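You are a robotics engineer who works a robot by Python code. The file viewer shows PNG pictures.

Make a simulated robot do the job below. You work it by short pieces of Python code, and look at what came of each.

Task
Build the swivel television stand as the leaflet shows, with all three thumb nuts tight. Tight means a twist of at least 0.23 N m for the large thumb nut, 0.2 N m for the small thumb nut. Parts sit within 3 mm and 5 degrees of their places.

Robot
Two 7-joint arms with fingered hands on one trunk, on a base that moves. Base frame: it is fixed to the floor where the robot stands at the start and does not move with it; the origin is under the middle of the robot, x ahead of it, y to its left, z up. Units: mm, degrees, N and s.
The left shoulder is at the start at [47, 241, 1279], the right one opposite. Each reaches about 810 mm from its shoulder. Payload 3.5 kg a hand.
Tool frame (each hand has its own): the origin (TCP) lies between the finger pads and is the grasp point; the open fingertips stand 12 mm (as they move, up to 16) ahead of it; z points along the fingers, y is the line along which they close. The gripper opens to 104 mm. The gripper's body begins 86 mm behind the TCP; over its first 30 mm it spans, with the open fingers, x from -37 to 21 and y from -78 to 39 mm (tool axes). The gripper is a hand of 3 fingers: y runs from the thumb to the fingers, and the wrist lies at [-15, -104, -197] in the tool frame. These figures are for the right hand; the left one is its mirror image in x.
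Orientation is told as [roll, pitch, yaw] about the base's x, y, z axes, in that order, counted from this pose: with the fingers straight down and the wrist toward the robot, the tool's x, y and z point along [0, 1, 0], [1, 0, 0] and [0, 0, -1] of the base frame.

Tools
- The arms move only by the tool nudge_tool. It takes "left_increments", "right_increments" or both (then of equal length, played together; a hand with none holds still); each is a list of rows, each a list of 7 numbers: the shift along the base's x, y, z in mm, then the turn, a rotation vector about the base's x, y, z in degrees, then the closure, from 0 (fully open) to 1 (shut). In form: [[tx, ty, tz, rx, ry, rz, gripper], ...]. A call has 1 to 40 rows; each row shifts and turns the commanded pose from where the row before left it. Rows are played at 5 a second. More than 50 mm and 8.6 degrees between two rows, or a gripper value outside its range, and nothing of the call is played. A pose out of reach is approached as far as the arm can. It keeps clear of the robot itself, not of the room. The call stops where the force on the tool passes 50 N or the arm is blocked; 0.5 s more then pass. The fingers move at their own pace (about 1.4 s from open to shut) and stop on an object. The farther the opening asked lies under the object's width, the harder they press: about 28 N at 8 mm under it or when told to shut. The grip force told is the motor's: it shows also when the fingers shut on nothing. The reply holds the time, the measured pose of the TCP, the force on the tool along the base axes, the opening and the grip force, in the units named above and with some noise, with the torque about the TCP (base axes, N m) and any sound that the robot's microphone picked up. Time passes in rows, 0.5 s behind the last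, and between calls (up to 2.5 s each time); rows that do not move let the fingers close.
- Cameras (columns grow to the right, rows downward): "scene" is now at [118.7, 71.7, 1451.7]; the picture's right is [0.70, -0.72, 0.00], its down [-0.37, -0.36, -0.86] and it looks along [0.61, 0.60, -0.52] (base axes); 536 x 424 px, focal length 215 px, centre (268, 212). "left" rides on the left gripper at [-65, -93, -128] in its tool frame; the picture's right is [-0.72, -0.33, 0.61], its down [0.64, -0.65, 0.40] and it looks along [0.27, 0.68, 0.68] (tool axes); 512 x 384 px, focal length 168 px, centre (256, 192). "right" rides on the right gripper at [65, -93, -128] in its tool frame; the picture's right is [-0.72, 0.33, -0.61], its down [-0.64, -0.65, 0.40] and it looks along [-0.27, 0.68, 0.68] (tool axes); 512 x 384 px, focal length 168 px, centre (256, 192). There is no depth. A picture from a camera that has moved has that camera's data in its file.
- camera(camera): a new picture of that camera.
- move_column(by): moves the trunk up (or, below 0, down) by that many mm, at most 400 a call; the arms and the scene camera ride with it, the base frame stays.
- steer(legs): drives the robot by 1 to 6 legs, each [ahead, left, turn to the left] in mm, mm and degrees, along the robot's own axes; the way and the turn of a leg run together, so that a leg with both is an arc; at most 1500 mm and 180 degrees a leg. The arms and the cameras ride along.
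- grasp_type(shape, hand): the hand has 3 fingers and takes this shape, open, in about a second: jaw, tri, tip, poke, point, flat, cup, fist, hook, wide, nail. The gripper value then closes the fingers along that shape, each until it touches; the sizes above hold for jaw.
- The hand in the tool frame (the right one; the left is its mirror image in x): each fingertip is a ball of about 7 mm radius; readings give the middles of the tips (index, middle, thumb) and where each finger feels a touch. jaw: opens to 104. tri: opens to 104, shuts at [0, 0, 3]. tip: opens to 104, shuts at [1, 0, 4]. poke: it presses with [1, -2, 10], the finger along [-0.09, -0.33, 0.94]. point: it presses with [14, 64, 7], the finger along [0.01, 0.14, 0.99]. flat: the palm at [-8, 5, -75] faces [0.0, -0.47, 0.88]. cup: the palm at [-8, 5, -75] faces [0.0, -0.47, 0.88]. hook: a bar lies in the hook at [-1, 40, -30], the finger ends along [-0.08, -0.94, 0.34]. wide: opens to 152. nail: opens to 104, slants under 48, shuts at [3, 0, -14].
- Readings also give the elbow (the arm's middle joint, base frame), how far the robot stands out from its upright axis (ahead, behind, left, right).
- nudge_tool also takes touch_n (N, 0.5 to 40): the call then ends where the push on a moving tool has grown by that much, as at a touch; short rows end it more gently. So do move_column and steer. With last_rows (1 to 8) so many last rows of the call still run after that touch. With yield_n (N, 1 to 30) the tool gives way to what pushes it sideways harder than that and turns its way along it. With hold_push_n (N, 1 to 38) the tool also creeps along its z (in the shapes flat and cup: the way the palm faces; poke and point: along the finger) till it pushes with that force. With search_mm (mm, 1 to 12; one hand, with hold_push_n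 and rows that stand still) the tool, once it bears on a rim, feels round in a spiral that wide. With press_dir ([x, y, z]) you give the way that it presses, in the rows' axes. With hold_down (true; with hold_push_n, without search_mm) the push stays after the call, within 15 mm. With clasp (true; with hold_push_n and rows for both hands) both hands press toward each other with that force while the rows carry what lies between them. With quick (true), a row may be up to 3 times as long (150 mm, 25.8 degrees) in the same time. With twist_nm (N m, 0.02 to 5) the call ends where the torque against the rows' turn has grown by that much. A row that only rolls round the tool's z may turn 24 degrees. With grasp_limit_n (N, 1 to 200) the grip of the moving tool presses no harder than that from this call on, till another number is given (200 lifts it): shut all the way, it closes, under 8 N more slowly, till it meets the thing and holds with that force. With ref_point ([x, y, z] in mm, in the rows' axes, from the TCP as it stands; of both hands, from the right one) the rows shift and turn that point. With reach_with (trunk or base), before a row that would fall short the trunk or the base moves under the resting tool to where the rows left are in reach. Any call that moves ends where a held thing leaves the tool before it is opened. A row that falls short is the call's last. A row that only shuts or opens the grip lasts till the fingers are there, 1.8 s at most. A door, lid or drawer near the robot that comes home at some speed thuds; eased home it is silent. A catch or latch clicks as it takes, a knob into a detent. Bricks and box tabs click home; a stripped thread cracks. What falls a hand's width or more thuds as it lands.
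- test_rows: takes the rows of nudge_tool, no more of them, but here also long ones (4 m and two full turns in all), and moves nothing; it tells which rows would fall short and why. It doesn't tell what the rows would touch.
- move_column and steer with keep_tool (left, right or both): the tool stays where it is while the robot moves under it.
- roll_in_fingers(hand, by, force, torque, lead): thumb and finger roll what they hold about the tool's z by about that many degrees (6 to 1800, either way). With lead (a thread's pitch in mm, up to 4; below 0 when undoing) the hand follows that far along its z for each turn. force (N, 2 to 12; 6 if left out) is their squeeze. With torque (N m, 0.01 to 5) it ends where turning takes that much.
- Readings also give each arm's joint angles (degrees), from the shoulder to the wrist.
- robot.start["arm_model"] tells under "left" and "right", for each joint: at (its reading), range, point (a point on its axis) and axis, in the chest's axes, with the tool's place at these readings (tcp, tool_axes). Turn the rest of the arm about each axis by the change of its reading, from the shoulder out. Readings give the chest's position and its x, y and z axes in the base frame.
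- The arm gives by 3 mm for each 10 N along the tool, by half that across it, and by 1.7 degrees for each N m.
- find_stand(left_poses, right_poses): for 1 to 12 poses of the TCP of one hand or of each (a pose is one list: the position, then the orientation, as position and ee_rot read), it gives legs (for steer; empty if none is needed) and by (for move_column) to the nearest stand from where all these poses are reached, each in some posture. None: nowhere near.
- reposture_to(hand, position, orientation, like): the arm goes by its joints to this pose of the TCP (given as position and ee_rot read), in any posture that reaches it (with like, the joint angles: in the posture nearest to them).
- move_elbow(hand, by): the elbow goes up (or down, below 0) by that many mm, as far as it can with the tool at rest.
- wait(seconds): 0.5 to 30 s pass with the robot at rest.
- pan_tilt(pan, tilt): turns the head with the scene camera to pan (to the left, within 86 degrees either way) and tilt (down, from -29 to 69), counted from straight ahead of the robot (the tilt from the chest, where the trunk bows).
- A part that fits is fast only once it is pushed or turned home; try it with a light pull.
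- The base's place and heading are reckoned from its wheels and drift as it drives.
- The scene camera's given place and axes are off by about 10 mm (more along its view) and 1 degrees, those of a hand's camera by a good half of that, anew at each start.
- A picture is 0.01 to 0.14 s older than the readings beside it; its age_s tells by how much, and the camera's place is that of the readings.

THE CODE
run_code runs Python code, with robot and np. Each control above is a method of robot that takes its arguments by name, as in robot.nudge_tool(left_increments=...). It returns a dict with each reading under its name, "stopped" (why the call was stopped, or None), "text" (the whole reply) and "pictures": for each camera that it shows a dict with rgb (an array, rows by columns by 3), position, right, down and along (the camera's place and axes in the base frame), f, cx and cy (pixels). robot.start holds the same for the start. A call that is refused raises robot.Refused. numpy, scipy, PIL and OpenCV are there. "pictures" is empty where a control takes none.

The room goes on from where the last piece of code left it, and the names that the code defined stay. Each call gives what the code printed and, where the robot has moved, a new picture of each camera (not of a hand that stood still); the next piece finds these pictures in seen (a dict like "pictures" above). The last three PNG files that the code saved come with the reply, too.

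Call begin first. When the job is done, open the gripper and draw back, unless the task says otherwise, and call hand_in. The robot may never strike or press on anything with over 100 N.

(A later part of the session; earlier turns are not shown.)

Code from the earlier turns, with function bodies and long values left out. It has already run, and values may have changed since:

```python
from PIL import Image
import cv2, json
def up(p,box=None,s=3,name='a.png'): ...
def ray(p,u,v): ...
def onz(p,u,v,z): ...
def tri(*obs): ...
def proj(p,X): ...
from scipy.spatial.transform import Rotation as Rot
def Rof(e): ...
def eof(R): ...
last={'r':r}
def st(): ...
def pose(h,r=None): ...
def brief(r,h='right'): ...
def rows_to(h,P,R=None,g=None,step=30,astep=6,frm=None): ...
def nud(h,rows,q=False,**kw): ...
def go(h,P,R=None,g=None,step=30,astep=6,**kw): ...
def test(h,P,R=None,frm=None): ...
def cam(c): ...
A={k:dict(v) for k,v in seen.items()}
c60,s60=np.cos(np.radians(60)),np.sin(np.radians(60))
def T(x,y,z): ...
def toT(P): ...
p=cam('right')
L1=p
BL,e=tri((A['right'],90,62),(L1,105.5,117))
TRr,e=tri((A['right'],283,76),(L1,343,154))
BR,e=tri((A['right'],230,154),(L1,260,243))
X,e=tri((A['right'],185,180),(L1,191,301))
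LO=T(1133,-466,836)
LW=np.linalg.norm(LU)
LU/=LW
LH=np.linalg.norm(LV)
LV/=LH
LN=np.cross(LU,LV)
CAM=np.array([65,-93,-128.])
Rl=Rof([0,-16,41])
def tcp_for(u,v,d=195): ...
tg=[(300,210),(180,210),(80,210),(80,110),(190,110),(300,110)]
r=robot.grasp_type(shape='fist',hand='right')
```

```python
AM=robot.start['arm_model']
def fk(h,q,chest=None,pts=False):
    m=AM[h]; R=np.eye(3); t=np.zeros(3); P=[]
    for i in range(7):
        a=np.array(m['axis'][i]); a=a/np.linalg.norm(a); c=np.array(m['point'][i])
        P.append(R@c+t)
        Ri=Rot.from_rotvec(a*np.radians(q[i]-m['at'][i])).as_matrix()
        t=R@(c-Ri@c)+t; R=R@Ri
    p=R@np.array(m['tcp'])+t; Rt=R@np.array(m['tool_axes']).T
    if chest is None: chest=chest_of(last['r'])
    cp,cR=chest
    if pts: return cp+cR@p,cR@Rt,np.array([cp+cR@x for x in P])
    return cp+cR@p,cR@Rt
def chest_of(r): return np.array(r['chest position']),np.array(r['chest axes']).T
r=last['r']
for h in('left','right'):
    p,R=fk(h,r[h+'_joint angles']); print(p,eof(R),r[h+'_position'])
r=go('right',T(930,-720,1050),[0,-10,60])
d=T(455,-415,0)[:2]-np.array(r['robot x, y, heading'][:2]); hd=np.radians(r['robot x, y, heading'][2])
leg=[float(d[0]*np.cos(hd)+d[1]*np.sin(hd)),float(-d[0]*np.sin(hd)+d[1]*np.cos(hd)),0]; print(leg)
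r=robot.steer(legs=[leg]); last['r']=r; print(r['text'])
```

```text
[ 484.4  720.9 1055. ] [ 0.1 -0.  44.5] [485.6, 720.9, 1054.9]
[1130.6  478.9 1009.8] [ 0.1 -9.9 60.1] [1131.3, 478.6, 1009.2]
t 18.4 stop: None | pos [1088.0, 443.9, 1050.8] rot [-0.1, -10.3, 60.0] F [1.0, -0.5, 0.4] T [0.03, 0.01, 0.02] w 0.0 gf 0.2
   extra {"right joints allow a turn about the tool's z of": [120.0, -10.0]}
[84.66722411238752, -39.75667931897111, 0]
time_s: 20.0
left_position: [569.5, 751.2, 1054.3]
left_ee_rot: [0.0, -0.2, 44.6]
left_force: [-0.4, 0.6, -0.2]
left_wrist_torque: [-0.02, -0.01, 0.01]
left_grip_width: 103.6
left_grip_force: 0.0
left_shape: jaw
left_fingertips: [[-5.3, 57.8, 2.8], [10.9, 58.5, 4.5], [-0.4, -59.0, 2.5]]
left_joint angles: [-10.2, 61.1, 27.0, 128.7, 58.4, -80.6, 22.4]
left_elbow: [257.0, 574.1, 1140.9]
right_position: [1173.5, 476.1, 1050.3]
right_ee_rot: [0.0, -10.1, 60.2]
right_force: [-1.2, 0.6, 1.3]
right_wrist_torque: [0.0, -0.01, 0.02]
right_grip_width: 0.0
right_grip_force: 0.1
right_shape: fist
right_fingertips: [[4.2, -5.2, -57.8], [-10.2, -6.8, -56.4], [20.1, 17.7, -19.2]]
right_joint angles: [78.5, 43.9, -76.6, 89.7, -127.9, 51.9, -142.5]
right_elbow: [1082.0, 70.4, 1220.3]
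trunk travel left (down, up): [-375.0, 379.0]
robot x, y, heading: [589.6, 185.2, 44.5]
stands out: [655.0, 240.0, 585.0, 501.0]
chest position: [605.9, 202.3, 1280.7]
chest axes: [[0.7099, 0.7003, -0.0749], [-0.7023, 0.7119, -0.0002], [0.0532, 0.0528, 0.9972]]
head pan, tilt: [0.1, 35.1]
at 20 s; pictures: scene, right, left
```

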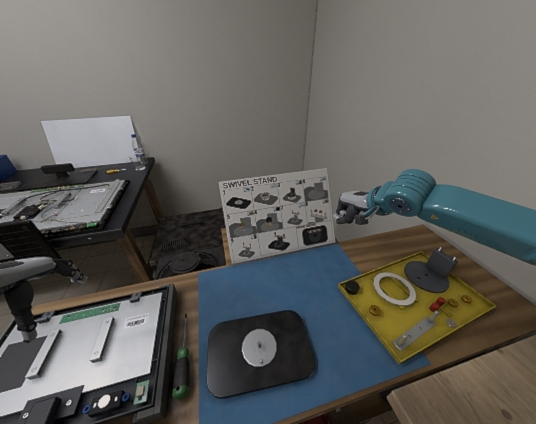

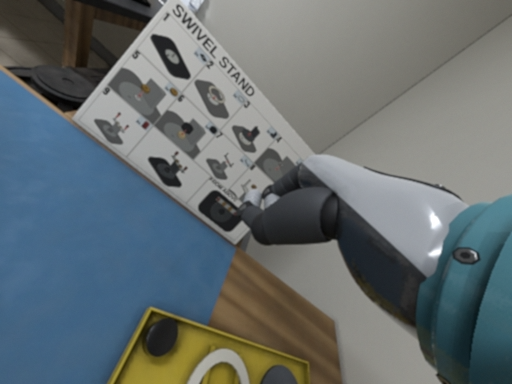

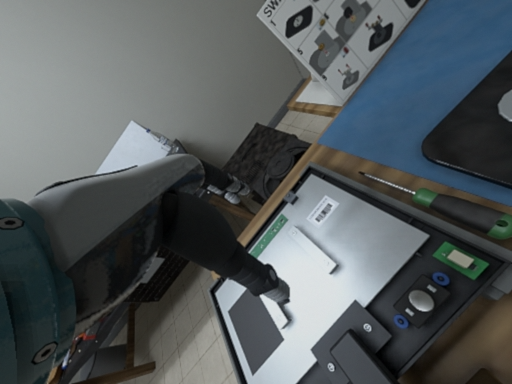

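```python
from scipy.optimize import least_squares
def _rod(a,th):
    K=np.array([[0,-a[2],a[1]],[a[2],0,-a[0]],[-a[1],a[0],0]]); return np.eye(3)+np.sin(th)*K+(1-np.cos(th))*K@K
MD={h:(np.array([np.array(a)/np.linalg.norm(a) for a in AM[h]['axis']]),np.array(AM[h]['point']),np.array(AM[h]['at']),np.array(AM[h]['tcp']),np.array(AM[h]['tool_axes']).T) for h in AM}
def fkj(h,q,chest):
    ax,pt,at,tcp,ta=MD[h]; R=chest[1]; t=chest[0]; P=[];W=[]
    for i in range(7):
        P.append(R@pt[i]+t); W.append(R@ax[i])
        Ri=_rod(ax[i],np.radians(q[i]-at[i])); t=R@(pt[i]-Ri@pt[i])+t; R=R@Ri
    p=R@tcp+t; P=np.array(P);W=np.array(W)
    J=np.vstack([np.cross(W,p-P).T,W.T*200])*np.pi/180
    return p,R@ta,J,P
def ik(h,P,R,q0,chest=None,it=80,k=0.15):
    chest=chest or chest_of(last['r']); rg=np.array(AM[h]['range']); q=np.array(q0,float); mid=rg.mean(1); hw=(rg[:,1]-rg[:,0])/2
    for i in range(it):
        p,Rc,J,pts=fkj(h,q,chest)
        e=np.r_[P-p,200*Rot.from_matrix(R@Rc.T).as_rotvec()]
        Jp=J.T@np.linalg.inv(J@J.T+0.3*np.eye(6))
        g=-((q-mid)/hw)**5*20*(k if i<it-15 else 0)
        dq=Jp@e+(np.eye(7)-Jp@J)@g
        m=np.abs(dq).max()
        if m>15: dq*=15/m
        q=np.clip(q+dq,rg[:,0]+1,rg[:,1]-1)
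    return q,np.linalg.norm(e),pts[3],np.minimum(q-rg[:,0],rg[:,1]-q).min()
def iks(h,P,R,n=14,chest=None):
    rg=np.array(AM[h]['range']); out=[]; rs=np.random.RandomState(0)
    for i in range(n):
        q,e,el,m=ik(h,P,R,rs.uniform(rg[:,0],rg[:,1])*0.8,chest)
        if e<2 and not any(np.abs(q-o[0]).max()<20 for o in out): out.append((q,e,el,m))
    return sorted(out,key=lambda o:-o[3])
def show_iks(h,P,e,chest=None):
    print('--',toT(P),e)
    for q,_,el,m in iks(h,P,Rof(e),chest=chest): print('   ',q.round(0),'elbow',toT(el).round(0),'margin',round(m))
for P,e in [(tcp_for(300,210),[0,-16,41]),(tcp_for(80,110),[0,-16,41]),(T(880,-500,860),[0,0,60]),(T(880,-500,860),[0,0,100]),(T(880,-500,860),[0,0,150]),(T(880,-500,860),[0,0,20]),(T(830,-1000,840),[0,0,20]),(T(830,-1000,840),[0,0,60]),(T(830,-1000,840),[0,0,-30])]:
    show_iks('right',P,e)
```

```text
-- [1176.3 -862.4 1026.1] [0, -16, 41]
-- [1127.  -642.1  939.9] [0, -16, 41]
    [  78.   -5. -101.   32.   35.  -41.   75.] elbow [ 722. -683. 1191.] margin 18
    [  82.   -7. -118.   32. -133.   38.  -99.] elbow [ 727. -679. 1205.] margin 16
    [ 62. -11. -40.  32. -10. -45.  50.] elbow [ 704. -659. 1143.] margin 12
    [ 59. -17. -12.  32. -30. -42.  39.] elbow [ 700. -634. 1137.] margin 6
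-- [ 880. -500.  860.] [0, 0, 60]
    [ 61.  13. -95.  95.  20. -72.  80.] elbow [ 664. -766. 1113.] margin 36
    [ 32.   7. -60.  95.   1. -78.  48.] elbow [ 580. -712. 1019.] margin 30
    [ 17.  -6. -40.  95. -12. -76.  26.] elbow [ 531. -635.  993.] margin 17
    [  83.    6. -121.   95. -149.   62.  -77.] elbow [ 714. -746. 1204.] margin 15
-- [ 880. -500.  860.] [0, 0, 100]
    [  75.   18. -108.   92. -137.   36. -137.] elbow [ 682. -799. 1173.] margin 27
    [  86.   13. -124.   92.   39.  -28.   61.] elbow [ 706. -781. 1221.] margin 23
    [ 23.   0. -36.  92.  23. -72. -18.] elbow [ 554. -677. 1002.] margin 23
-- [ 880. -500.  860.] [0, 0, 150]
    [ 62.  12. -82.  67.  93. -58. -62.] elbow [ 673. -761. 1124.] margin 35
    [  80.    9. -113.   67.  -54.   40.  110.] elbow [ 707. -760. 1193.] margin 32
    [ 43.   2. -45.  67.  62. -80. -67.] elbow [ 635. -706. 1057.] margin 25
    [  42.    1.  -42.   67. -121.   82.  112.] elbow [ 632. -699. 1053.] margin 24
    [ 34. -12. -18.  67.  36. -94. -79.] elbow [ 618. -636. 1040.] margin 11
-- [ 880. -500.  860.] [0, 0, 20]
    [  66.   -1. -101.   83.   29.  -94.  117.] elbow [ 695. -697. 1131.] margin 21
    [  76.   -4. -113.   83. -139.   88.  -53.] elbow [ 716. -688. 1174.] margin 19
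    [ 22. -14. -48.  83. -31. -93.  69.] elbow [ 562. -600. 1012.] margin 9
    [  17.  -20.  -40.   83.  140.   88. -118.] elbow [ 543. -568. 1013.] margin 3
-- [  830. -1000.   840.] [0, 0, 20]
    [ 31.  54. -41.  79.  30. -50.  52.] elbow [ 474. -913. 1116.] margin 65
    [ 19.  25.   7.  79.  13. -62.  16.] elbow [ 494. -813. 1024.] margin 48
    [  68.   61. -100.   79.   36.  -37.   80.] elbow [ 512. -942. 1199.] margin 47
    [ 25.   8.  28.  79.   1. -65.  -5.] elbow [ 542. -749. 1010.] margin 31
    [  67.   61.  -99.   80. -144.   38. -101.] elbow [ 511. -942. 1197.] margin 20
    [  37.   57.  -52.   80. -148.   47. -122.] elbow [ 479. -923. 1135.] margin 16
    [ 43. -10.  63.  79. -17. -60. -37.] elbow [ 634. -686. 1053.] margin 13
    [ 70. -14. 103.  79. 149.  48. 112.] elbow [ 706. -690. 1149.] margin 9
    [ 69. -14. 102.  79. -31. -48. -68.] elbow [ 705. -690. 1147.] margin 9
    [ 56. -14.  83.  79. 155.  55. 127.] elbow [ 676. -679. 1099.] margin 9
-- [  830. -1000.   840.] [0, 0, 60]
    [ 26.  45. -15.  65.  65. -51. -30.] elbow [ 480. -889. 1086.] margin 63
    [ 40.  58. -53.  65.  86. -34. -23.] elbow [ 483. -928. 1146.] margin 63
    [ 27.  25.  19.  65.  40. -68. -46.] elbow [ 521. -824. 1040.] margin 47
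    [ 53.   0.  75.  65.  -9. -78. -84.] elbow [ 647. -751. 1084.] margin 23
    [ 65.  -1.  96.  65. -27. -74. -97.] elbow [ 680. -755. 1130.] margin 22
    [  83.   58. -127.   65.  -31.   12.  128.] elbow [ 534. -942. 1227.] margin 20
    [ 67.  -0.  99.  65. 151.  73.  81.] elbow [ 683. -757. 1137.] margin 13
-- [  830. -1000.   840.] [0, 0, -30]
    [  72.   47. -102.   70.   46.  -71.  118.] elbow [ 579. -910. 1187.] margin 44
    [ 30.  14.   4.  70. -23. -82.  66.] elbow [ 562. -776. 1030.] margin 33
    [  79.   45. -116.   70. -128.   66.  -58.] elbow [ 593. -908. 1207.] margin 31
    [ 35.  34. -29.  70.   5. -85.  88.] elbow [ 540. -854. 1072.] margin 30
    [  60.   47.  -81.   70. -144.   76.  -69.] elbow [ 562. -906. 1156.] margin 20
    [  32.    7.   16.   70.  147.   78. -121.] elbow [ 579. -746. 1027.] margin 17
    [ 40.  -8.  42.  70. -54. -65.  44.] elbow [ 627. -689. 1048.] margin 15
    [  89.   -9.  137.   70.   24.   13. -115.] elbow [ 728. -715. 1232.] margin 10
at 20 s; pictures: none, as the robot has not moved
```

```python
r=go('right',T(850,-800,1130),[0,0,45])
P=T(850,-800,1130)
show_iks('right',P,[0,0,45])
q,e,el,m=ik('right',P,Rof([0,0,45]),[60,50,-70,100,40,-60,50]); print(q,e,toT(el),m)
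r=robot.reposture_to(hand='right',position=list(map(float,P)),orientation=[0,0,45],like=list(map(float,q))); last['r']=r; print(r['text'])
```

```text
t 21.7 stop: None | pos [1117.5, 336.6, 1129.5] rot [0.1, -0.2, 45.1] F [-0.6, 0.3, 0.2] T [-0.02, 0.0, -0.02] w 0.0 gf 0.0
   extra {"right joints allow a turn about the tool's z of": [320.0, -30.0]}
-- [ 850. -800. 1130.] [0, 0, 45]
    [ 110.   63.  -99.  120. -113.   71. -119.] elbow [ 517. -949. 1318.] margin 24
    [  76.   60.  -58.  120. -121.   87. -127.] elbow [ 531. -944. 1239.] margin 24
    [-40. 125.  44. 120.  73. -54.  68.] elbow [ 513. -926. 1400.] margin 22
    [ 63.  54. -41. 120.  54. -95.  48.] elbow [ 542. -930. 1198.] margin 20
    [ -31.  132.   31.  120. -105.   45. -108.] elbow [ 516. -904. 1438.] margin 15
[ 82.6  61.5 -66.3 120.   61.3 -83.3  55.1] 2.0310942214572222e-13 [ 526.4 -947.3 1257.1] 23.96223853325509
time_s: 26.2
left_position: [571.1, 751.2, 1055.3]
left_ee_rot: [0.0, -0.1, 44.6]
left_force: [0.4, 0.4, -1.0]
left_wrist_torque: [-0.03, -0.01, -0.03]
left_grip_width: 103.6
left_grip_force: 0.0
left_shape: jaw
left_fingertips: [[-5.3, 57.8, 2.8], [10.9, 58.5, 4.5], [-0.4, -59.0, 2.5]]
left_joint angles: [-10.2, 61.1, 26.8, 128.7, 58.3, -80.4, 22.4]
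left_elbow: [255.4, 573.4, 1145.5]
right_position: [1116.8, 337.1, 1130.2]
right_ee_rot: [0.1, -0.2, 45.0]
right_force: [-0.8, -0.2, 0.3]
right_wrist_torque: [0.0, 0.03, 0.05]
right_grip_width: 0.0
right_grip_force: 0.1
right_shape: fist
right_fingertips: [[4.2, -5.2, -57.8], [-10.2, -6.8, -56.4], [20.1, 17.7, -19.2]]
right_joint angles: [81.4, 61.2, -65.0, 120.1, 60.9, -83.8, 55.0]
right_elbow: [1085.0, -17.0, 1256.0]
trunk travel left (down, up): [-375.0, 379.0]
robot x, y, heading: [589.9, 185.3, 44.5]
stands out: [528.0, 240.0, 584.0, 564.0]
chest position: [604.6, 202.6, 1281.7]
chest axes: [[0.7099, 0.7003, -0.0747], [-0.7022, 0.7119, 0.0], [0.0532, 0.0525, 0.9972]]
head pan, tilt: [0.1, 35.1]
at 26 s; pictures: scene, right
```

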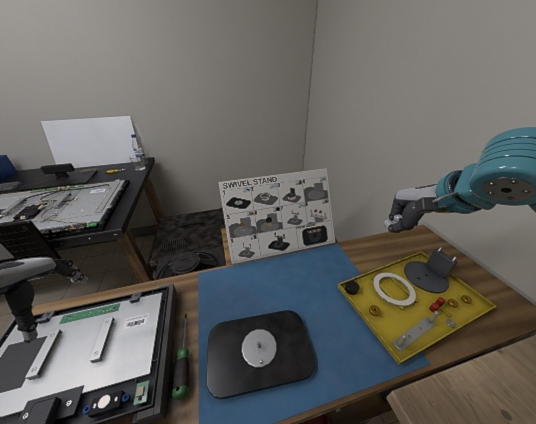

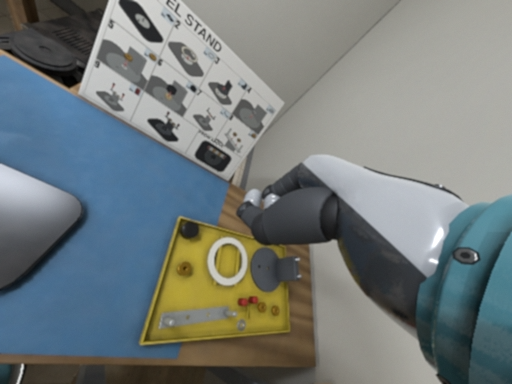

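```python
Rl=Rof([0,-22,45])
def rect(p,O,U,V,u0,u1,v0,v1,s=3):
    uu,vv=np.meshgrid(np.arange(u0,u1,1/s),np.arange(v1,v0,-1/s))
    X=O+uu[...,None]*U+vv[...,None]*V
    m=proj(p,X).astype(np.float32)
    return cv2.remap(np.ascontiguousarray(p['rgb']),m[...,0]-0.5,m[...,1]-0.5,cv2.INTER_CUBIC)
def camavg(c,n=3):
    ps=[cam(c) for _ in range(n)]; p=dict(ps[-1]); p['rgb']=np.mean([x['rgb'].astype(float) for x in ps],0).round().astype(np.uint8)
    for k in('position','right','down','along'): p[k]=np.mean([x[k] for x in ps],0)
    return p
tg=[(310,100),(310,180),(200,180),(90,180),(90,100),(200,100)]
for u,v in tg:
    P=tcp_for(u,v,190); print(toT(P),(P-LO)@LN,test('right',P,Rl).split('\n')[0])
```

```text
[1134.8 -867.5  945.7] 46.48936840533795 right hand would fall short: row 8 (row 8: the arm is stretched; short by 11.0 mm and 1.0 degrees; the last pose is in reach with the trunk moved by -150.0 mm; with reach_with the robot looks for a place from which the rows are in reach)
[1179.5 -867.9 1012.1] 46.48936840533772 right hand would fall short: row 8 (row 8: the arm is stretched; short by 39.0 mm and 2.0 degrees; the last pose is in reach with the trunk moved by -100.0 mm; with reach_with the robot looks for a place from which the rows are in reach)
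[1182.8 -757.9 1010.5] 46.489368405337906 right hand would fall short: row 8 (row 8: the arm is stretched; short by 17.0 mm and 1.0 degrees; the last pose is in reach with the trunk moved by -50.0 mm; with reach_with the robot looks for a place from which the rows are in reach)
[1186.  -648.  1008.9] 46.48936840533762 right hand would fall short: row 9 (row 9: the arm is stretched; short by 19.0 mm and 1.0 degrees; the last pose is in reach with the trunk moved by -50.0 mm; with reach_with the robot looks for a place from which the rows are in reach)
[1141.4 -647.6  942.5] 46.489368405337835 every row is in reach
[1138.1 -757.6  944.1] 46.48936840533786 every row is in reach
at 26 s; pictures: scene
```

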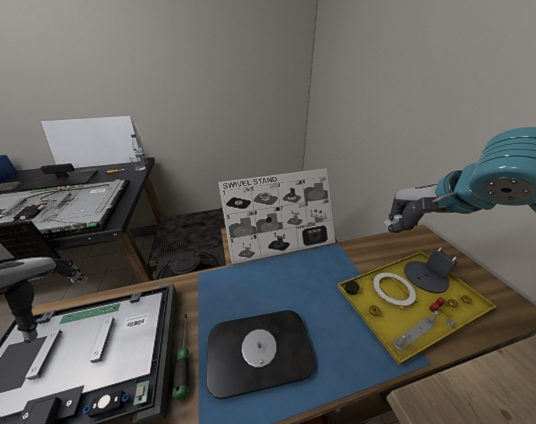

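```python
r=go('right',T(1000,-780,1080),Rl)
r=robot.move_column(by=-120,keep_tool='both'); last['r']=r; print(r['text'])
for u,v in tg:
    P=tcp_for(u,v,190); print(toT(P),(P-LO)@LN,test('right',P,Rl).split('\n')[0])
```

```text
t 27.9 stop: None | pos [1177.8, 476.3, 1080.6] rot [-0.2, -21.7, 44.7] F [-0.1, 0.2, 0.4] T [0.01, -0.01, 0.01] w 0.0 gf 0.0
   extra {"right joints allow a turn about the tool's z of": [140.0, -130.0]}
time_s: 30.4
left_position: [571.9, 750.9, 1056.1]
left_ee_rot: [0.0, -0.2, 44.6]
left_force: [0.0, -0.3, -0.8]
left_wrist_torque: [0.0, 0.0, 0.03]
left_grip_width: 103.6
left_grip_force: 0.0
left_shape: jaw
left_fingertips: [[-5.3, 57.8, 2.8], [10.9, 58.5, 4.5], [-0.4, -59.0, 2.5]]
left_joint angles: [0.8, 71.7, 43.6, 131.1, 78.0, -95.6, 27.5]
left_elbow: [274.3, 625.1, 1081.9]
right_position: [1175.9, 476.3, 1081.7]
right_ee_rot: [-0.2, -21.8, 44.7]
right_force: [0.2, 0.2, 0.5]
right_wrist_torque: [0.0, 0.06, 0.02]
right_grip_width: 0.0
right_grip_force: 0.1
right_shape: fist
right_fingertips: [[4.2, -5.2, -57.8], [-10.2, -6.8, -56.4], [20.1, 17.7, -19.2]]
right_joint angles: [88.4, 45.5, -62.5, 109.6, 38.6, -78.8, 57.0]
right_elbow: [1112.8, 88.0, 1128.3]
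trunk travel left (down, up): [-255.0, 499.0]
robot x, y, heading: [589.9, 185.3, 44.5]
stands out: [645.0, 240.0, 603.0, 511.0]
chest position: [629.3, 225.3, 1161.6]
chest axes: [[0.7021, 0.6925, -0.1657], [-0.7022, 0.7119, 0.0], [0.1179, 0.1163, 0.9862]]
head pan, tilt: [0.1, 35.1]
[1134.8 -867.5  945.7] 46.48936840533795 every row is in reach
[1179.5 -867.9 1012.1] 46.48936840533772 every row is in reach
[1182.8 -757.9 1010.5] 46.489368405337906 every row is in reach
[1186.  -648.  1008.9] 46.48936840533762 every row is in reach
[1141.4 -647.6  942.5] 46.489368405337835 every row is in reach
[1138.1 -757.6  944.1] 46.48936840533786 every row is in reach
at 30 s; pictures: scene, right
```

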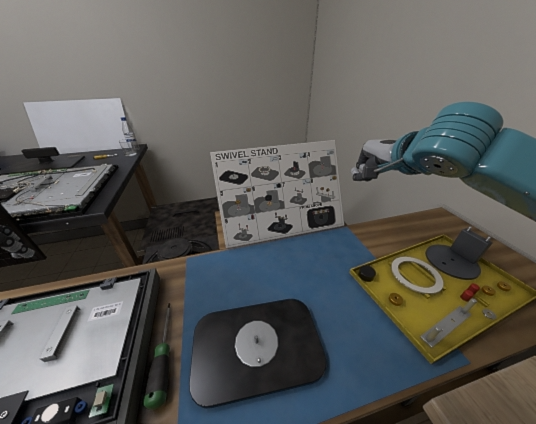

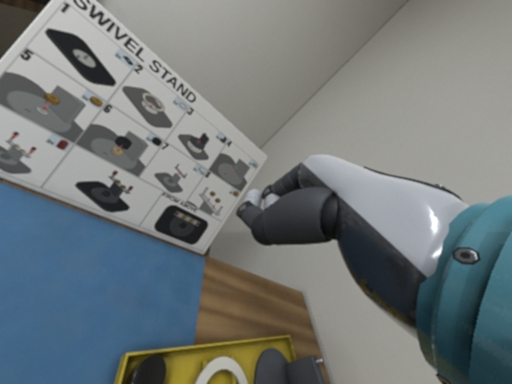

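```python
p=seen['right']
print(toT(tri((p,268,156),(A['right'],283,76),(L1,343,154))[0]), toT(tri((p,204,254),(A['right'],230,154),(L1,260,243))[0]))
LP=[]
for u,v in [(310,190),(200,190),(90,190)]:
    r=go('right',tcp_for(u,v,200),Rl,touch_n=3,q=True)
    if r['stopped']: break
    LP.append(camavg('right',4))
for i,p in enumerate(LP): Image.fromarray(rect(p,LO,LU,LV,[180,90,-10][i],[420,310,220][i],70,300,4.5)).save(f'v{i}.png')
```

```text
[1284.6 -874.7 1083. ] [1126.4 -869.5  839.5]
at 49 s; pictures: scene, right, v0.png, v1.png, v2.png
```

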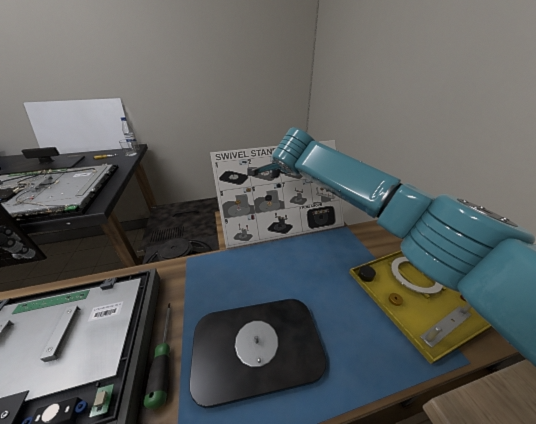

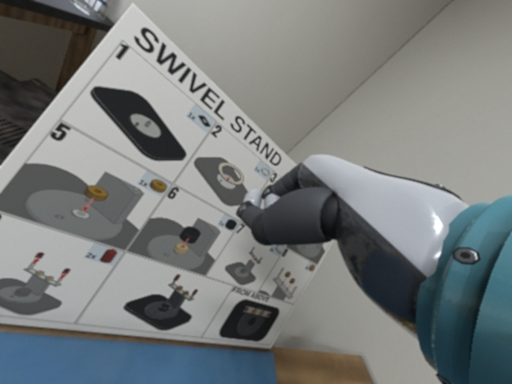

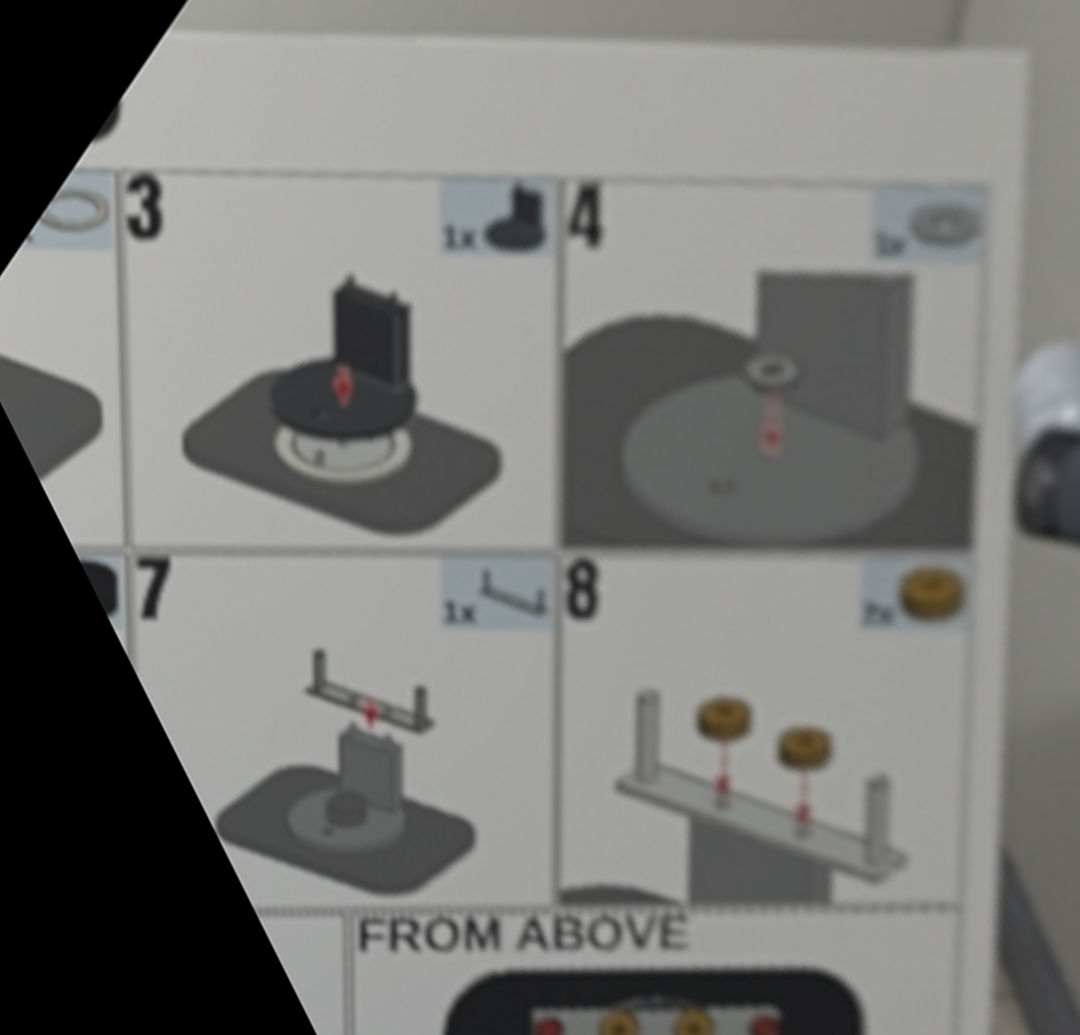

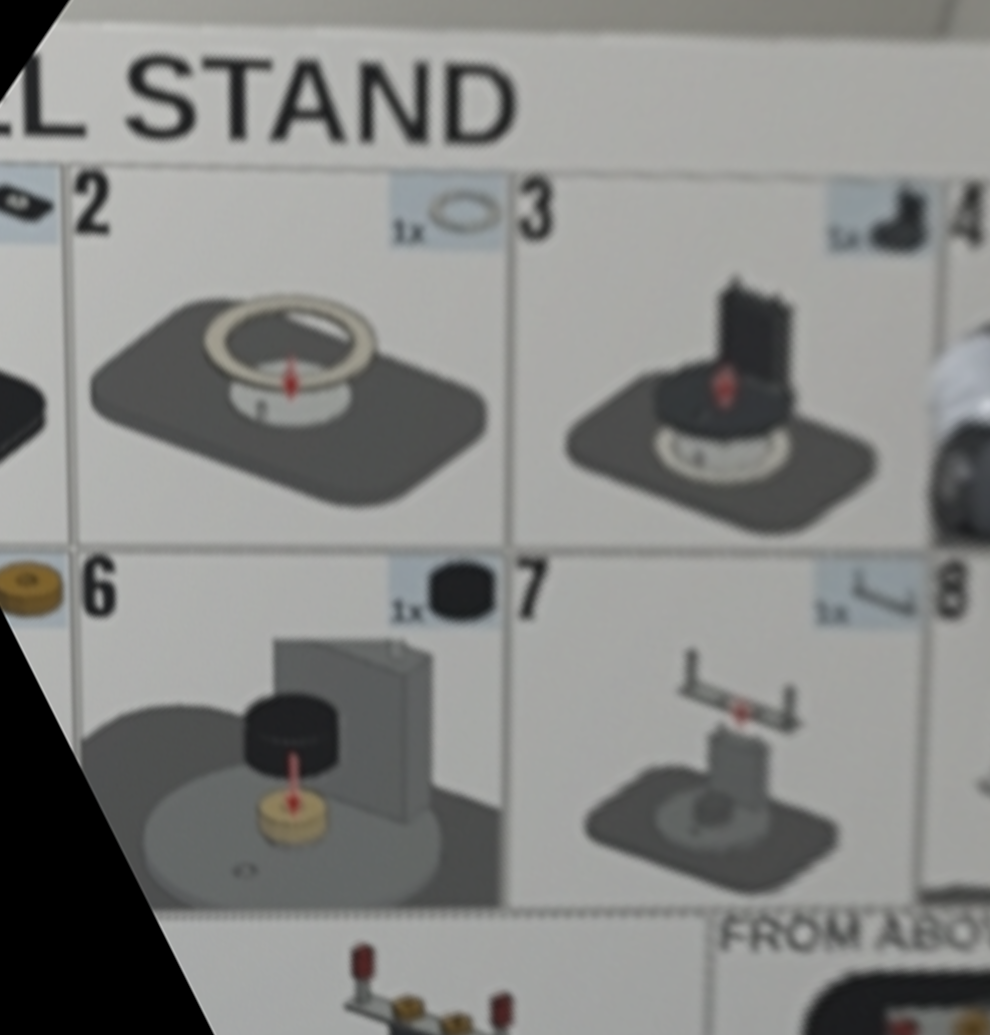

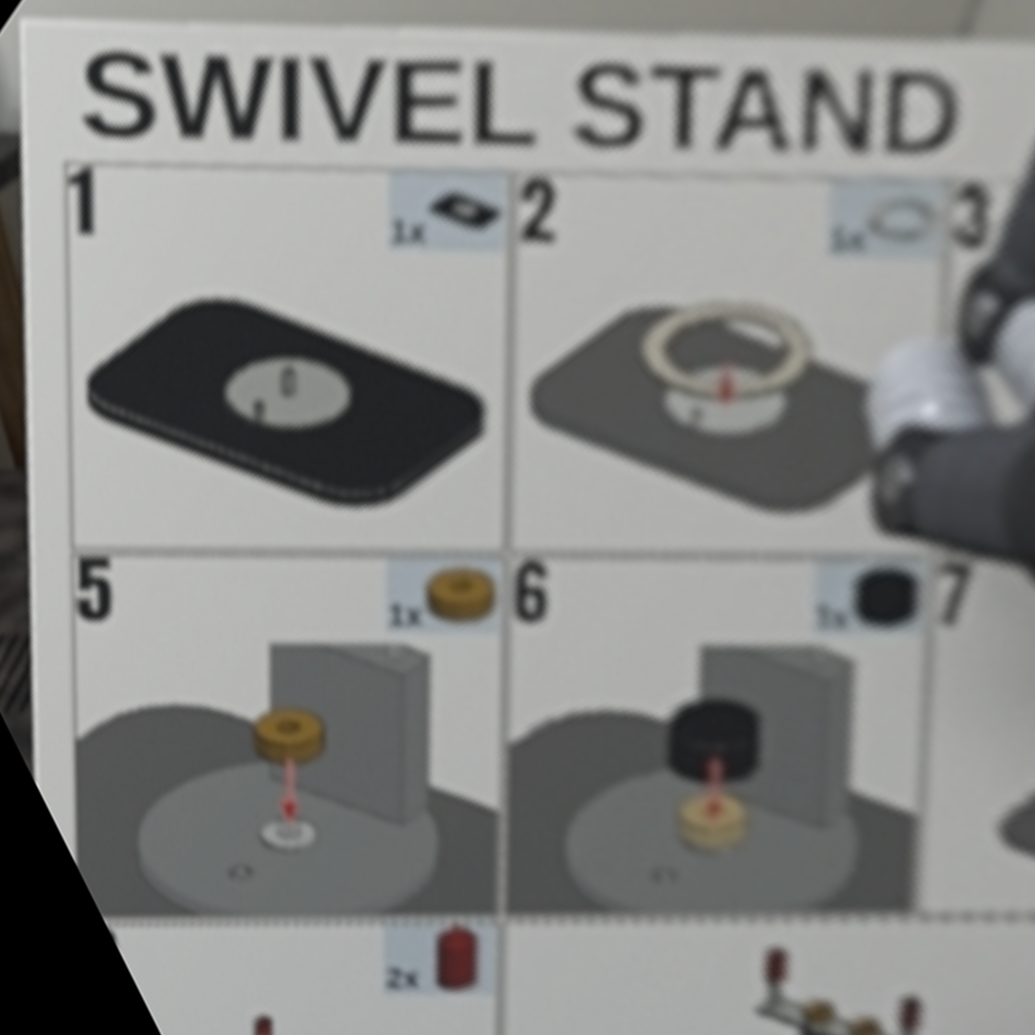

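```python
LQ=[]
for u,v in [(70,85),(170,85),(300,85)]:
    r=go('right',tcp_for(u,v,200),Rl,touch_n=3,q=True)
    if r['stopped']: break
    LQ.append(camavg('right',4))
for i,p in enumerate(LQ): Image.fromarray(rect(p,LO,LU,LV,[-10,110,240][i],[160,280,410][i],-10,110,6)).save(f'v{i}.png')
```

```text
at 64 s; pictures: scene, right, v0.png, v1.png, v2.png
```

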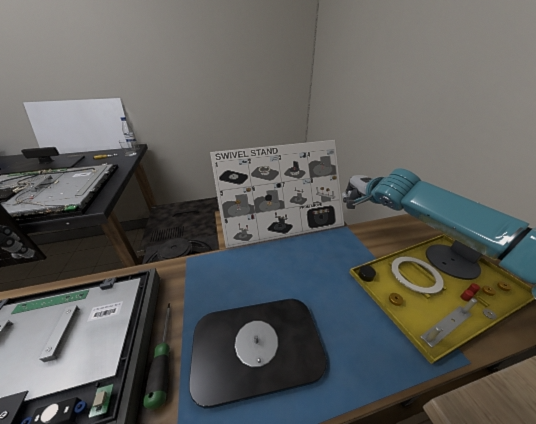

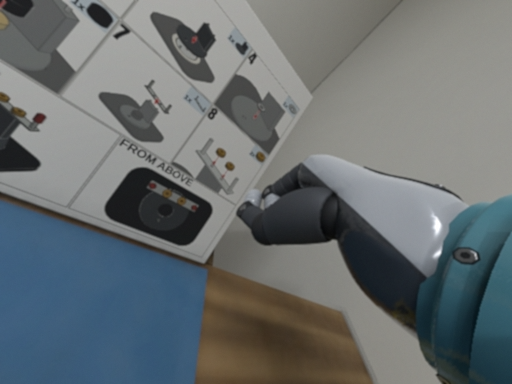

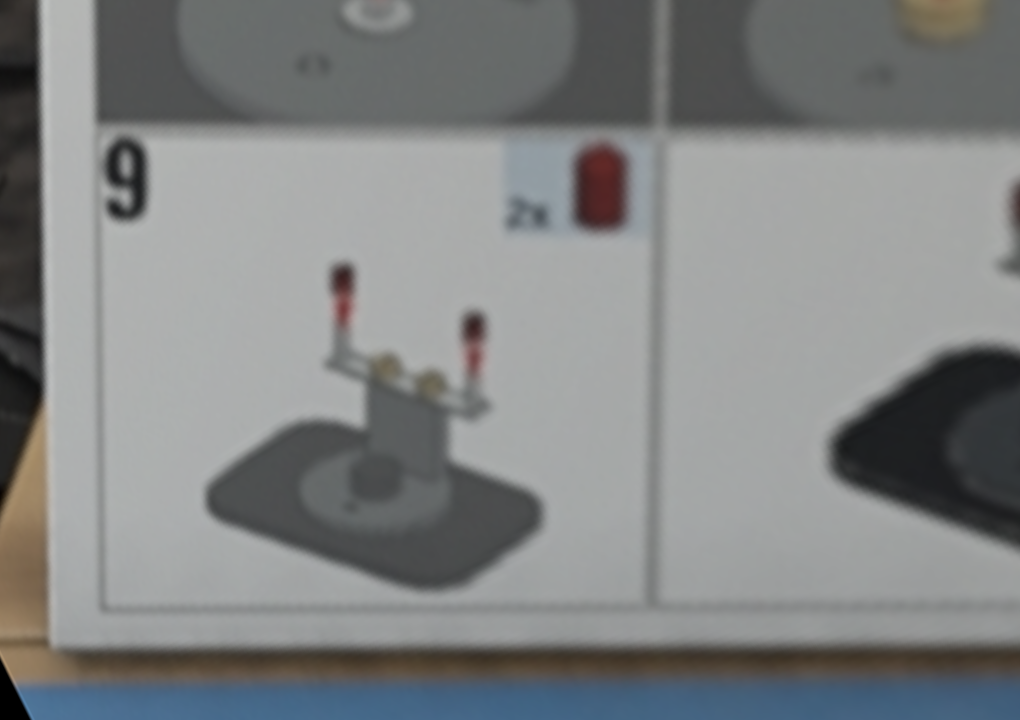

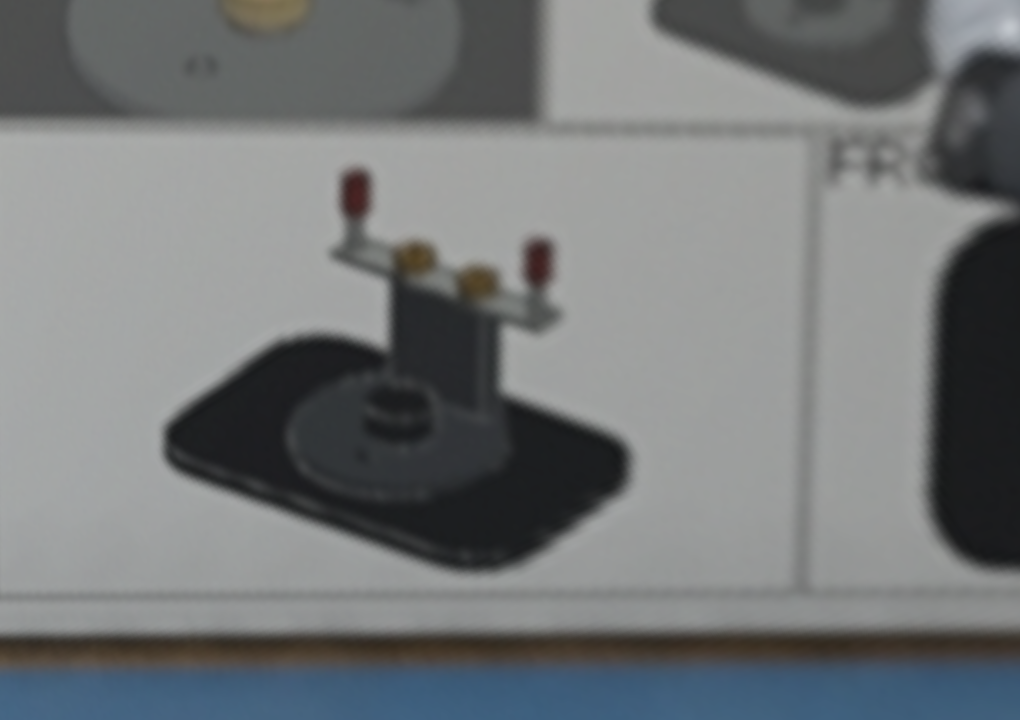

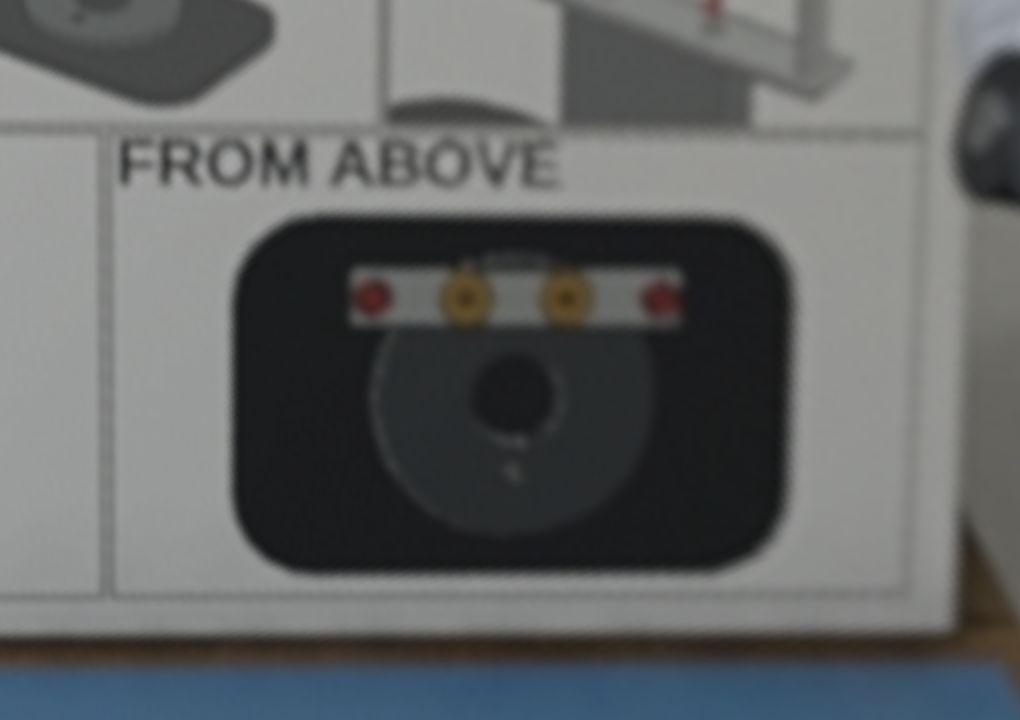

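```python
r=go('right',T(1020,-850,1020),[0,-10,50])
def shot(c='right',n=3):
    rs=[robot.camera(camera=c) for _ in range(n)]
    ps=[x['pictures'][c] for x in rs]; p=dict(ps[-1]); p['rgb']=np.mean([x['rgb'].astype(float) for x in ps],0).round().astype(np.uint8)
    for k in('position','right','down','along'): p[k]=np.mean([x[k] for x in ps],0)
    p['cam']=c
    if 'right_position' in rs[-1]:
        last['r']=rs[-1]; p['r']=rs[-1]
    return p
SV=[]
poses=[(T(930,-900,1000),[0,0,45]),(T(930,-1050,1000),[0,0,30]),(T(880,-1100,1000),[0,0,0]),(T(870,-950,1000),[0,0,70]),(T(900,-850,970),[0,0,10])]
for P,e in poses:
    t=test('right',P,e).split('\n')[0]; print(t)
    if 'every row' not in t: continue
    go('right',P,e,q=True); SV.append(shot())
print(SV[0].keys())
Image.fromarray(np.vstack([np.hstack([SV[0]['rgb'],SV[1]['rgb']]),np.hstack([SV[2]['rgb'],SV[3]['rgb']])])).save('v0.png')
Image.fromarray(rect(SV[1],T(0,0,832),T(0,-1,0),T(1,0,0),740,1180,690,1010,2.5)).save('v1.png')
```

```text
t 65.4 stop: None | pos [1246.0, 459.5, 1018.0] rot [0.1, -10.0, 50.4] F [0.6, 0.5, 0.1] T [-0.02, 0.02, 0.0] w 0.0 gf 0.0
   extra {"right joints allow a turn about the tool's z of": [110.0, -80.0]}
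every row is in reach
every row is in reach
every row is in reach
every row is in reach
every row is in reach
dict_keys(['position', 'right', 'down', 'along', 'f', 'cx', 'cy', 'age_s', 'rgb', 'cam'])
at 75 s; pictures: scene, right, v0.png, v1.png
```

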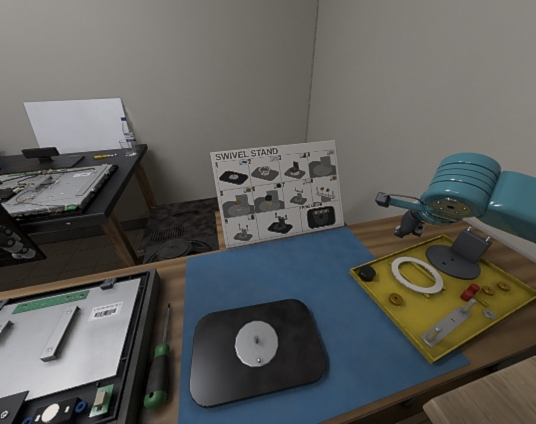

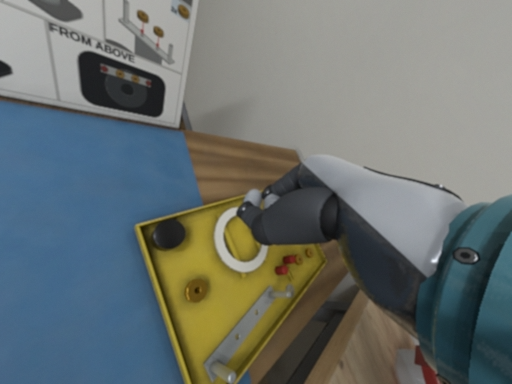

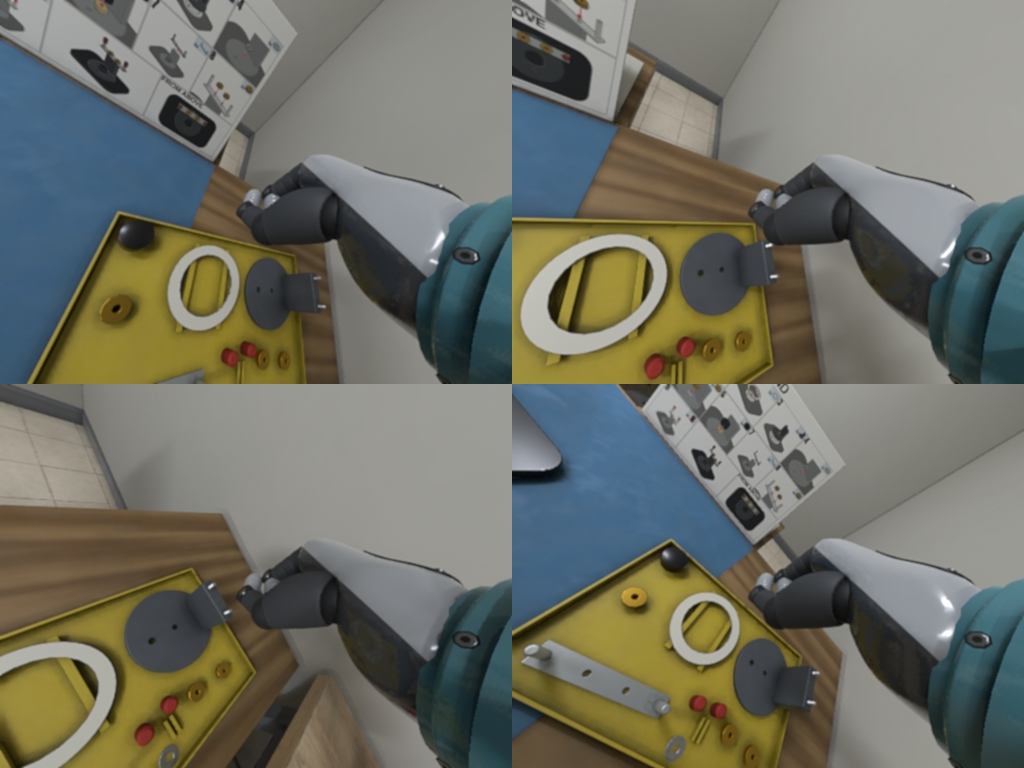

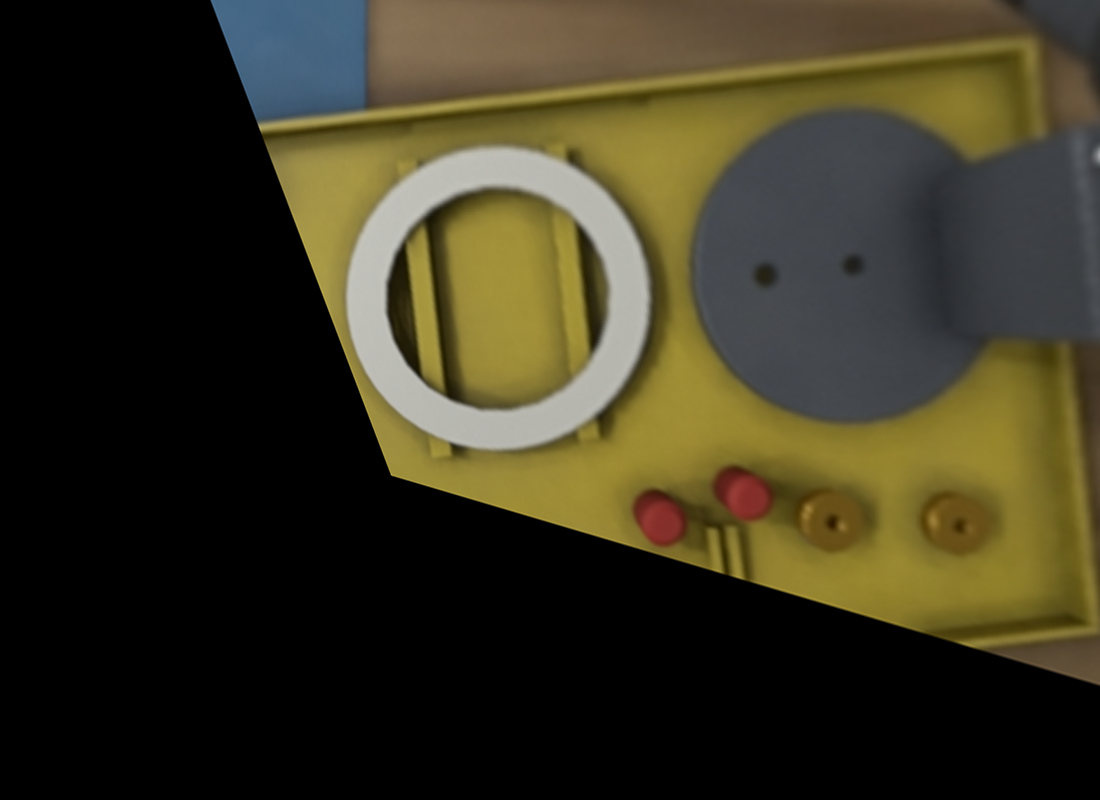

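```python
poses=[(T(850,-930,970),[0,0,45]),(T(820,-1060,1000),[0,0,45]),(T(800,-1000,1000),[0,20,40]),(T(860,-950,1000),[0,-25,50]),(T(850,-950,1000),[20,0,40]),(T(850,-950,1000),[-20,0,30]),(T(800,-1000,1000),[0,0,-30]),(T(900,-900,1000),[0,0,100])]
for P,e in poses:
    t=test('right',P,e).split('\n')[0]; print(t)
    if 'every row' not in t: continue
    r=go('right',P,e,q=True); SV.append(shot()); print(toT(r['right_elbow']),r['right_joint angles'])
def grid(ps,name,n=2):
    ims=[p['rgb'] if isinstance(p,dict) else p for p in ps]
    while len(ims)%n: ims.append(ims[0]*0)
    Image.fromarray(np.vstack([np.hstack(ims[i:i+n]) for i in range(0,len(ims),n)])).save(name)
grid(SV[5:9],'v0.png'); grid(SV[9:],'v1.png')
Image.fromarray(rect(SV[6],T(0,0,832),T(0,-1,0),T(1,0,0),860,1180,690,900,3.5)).save('v2.png')
```

```text
every row is in reach
[ 473.3 -969.8 1144.7] [82.5, 77.9, -68.9, 111.0, 67.4, -64.4, 35.8]
every row is in reach
[ 449.4 -973.  1153.1] [82.6, 82.9, -63.9, 88.9, 84.2, -62.5, 5.7]
every row is in reach
[ 494.  -970.6 1152.1] [93.1, 74.3, -70.0, 89.6, 82.5, -87.5, 18.9]
every row is in reach
[ 405.3 -963.9 1158.9] [78.8, 91.8, -73.8, 119.3, 49.6, -31.7, 45.5]
every row is in reach
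[ 443.4 -972.4 1150.3] [82.9, 83.6, -67.7, 101.3, 91.3, -54.5, 27.9]
every row is in reach
[ 531.7 -961.2 1149.1] [94.7, 66.9, -77.1, 112.4, 50.2, -92.9, 49.1]
every row is in reach
[ 516.9 -965.7 1146.5] [89.4, 69.8, -70.4, 107.0, 52.6, -110.9, 100.8]
every row is in reach
[ 555.8 -957.8 1133.7] [87.1, 61.2, -63.9, 80.2, 104.6, -74.5, -39.5]
at 92 s; pictures: scene, right, v0.png, v1.png, v2.png
```

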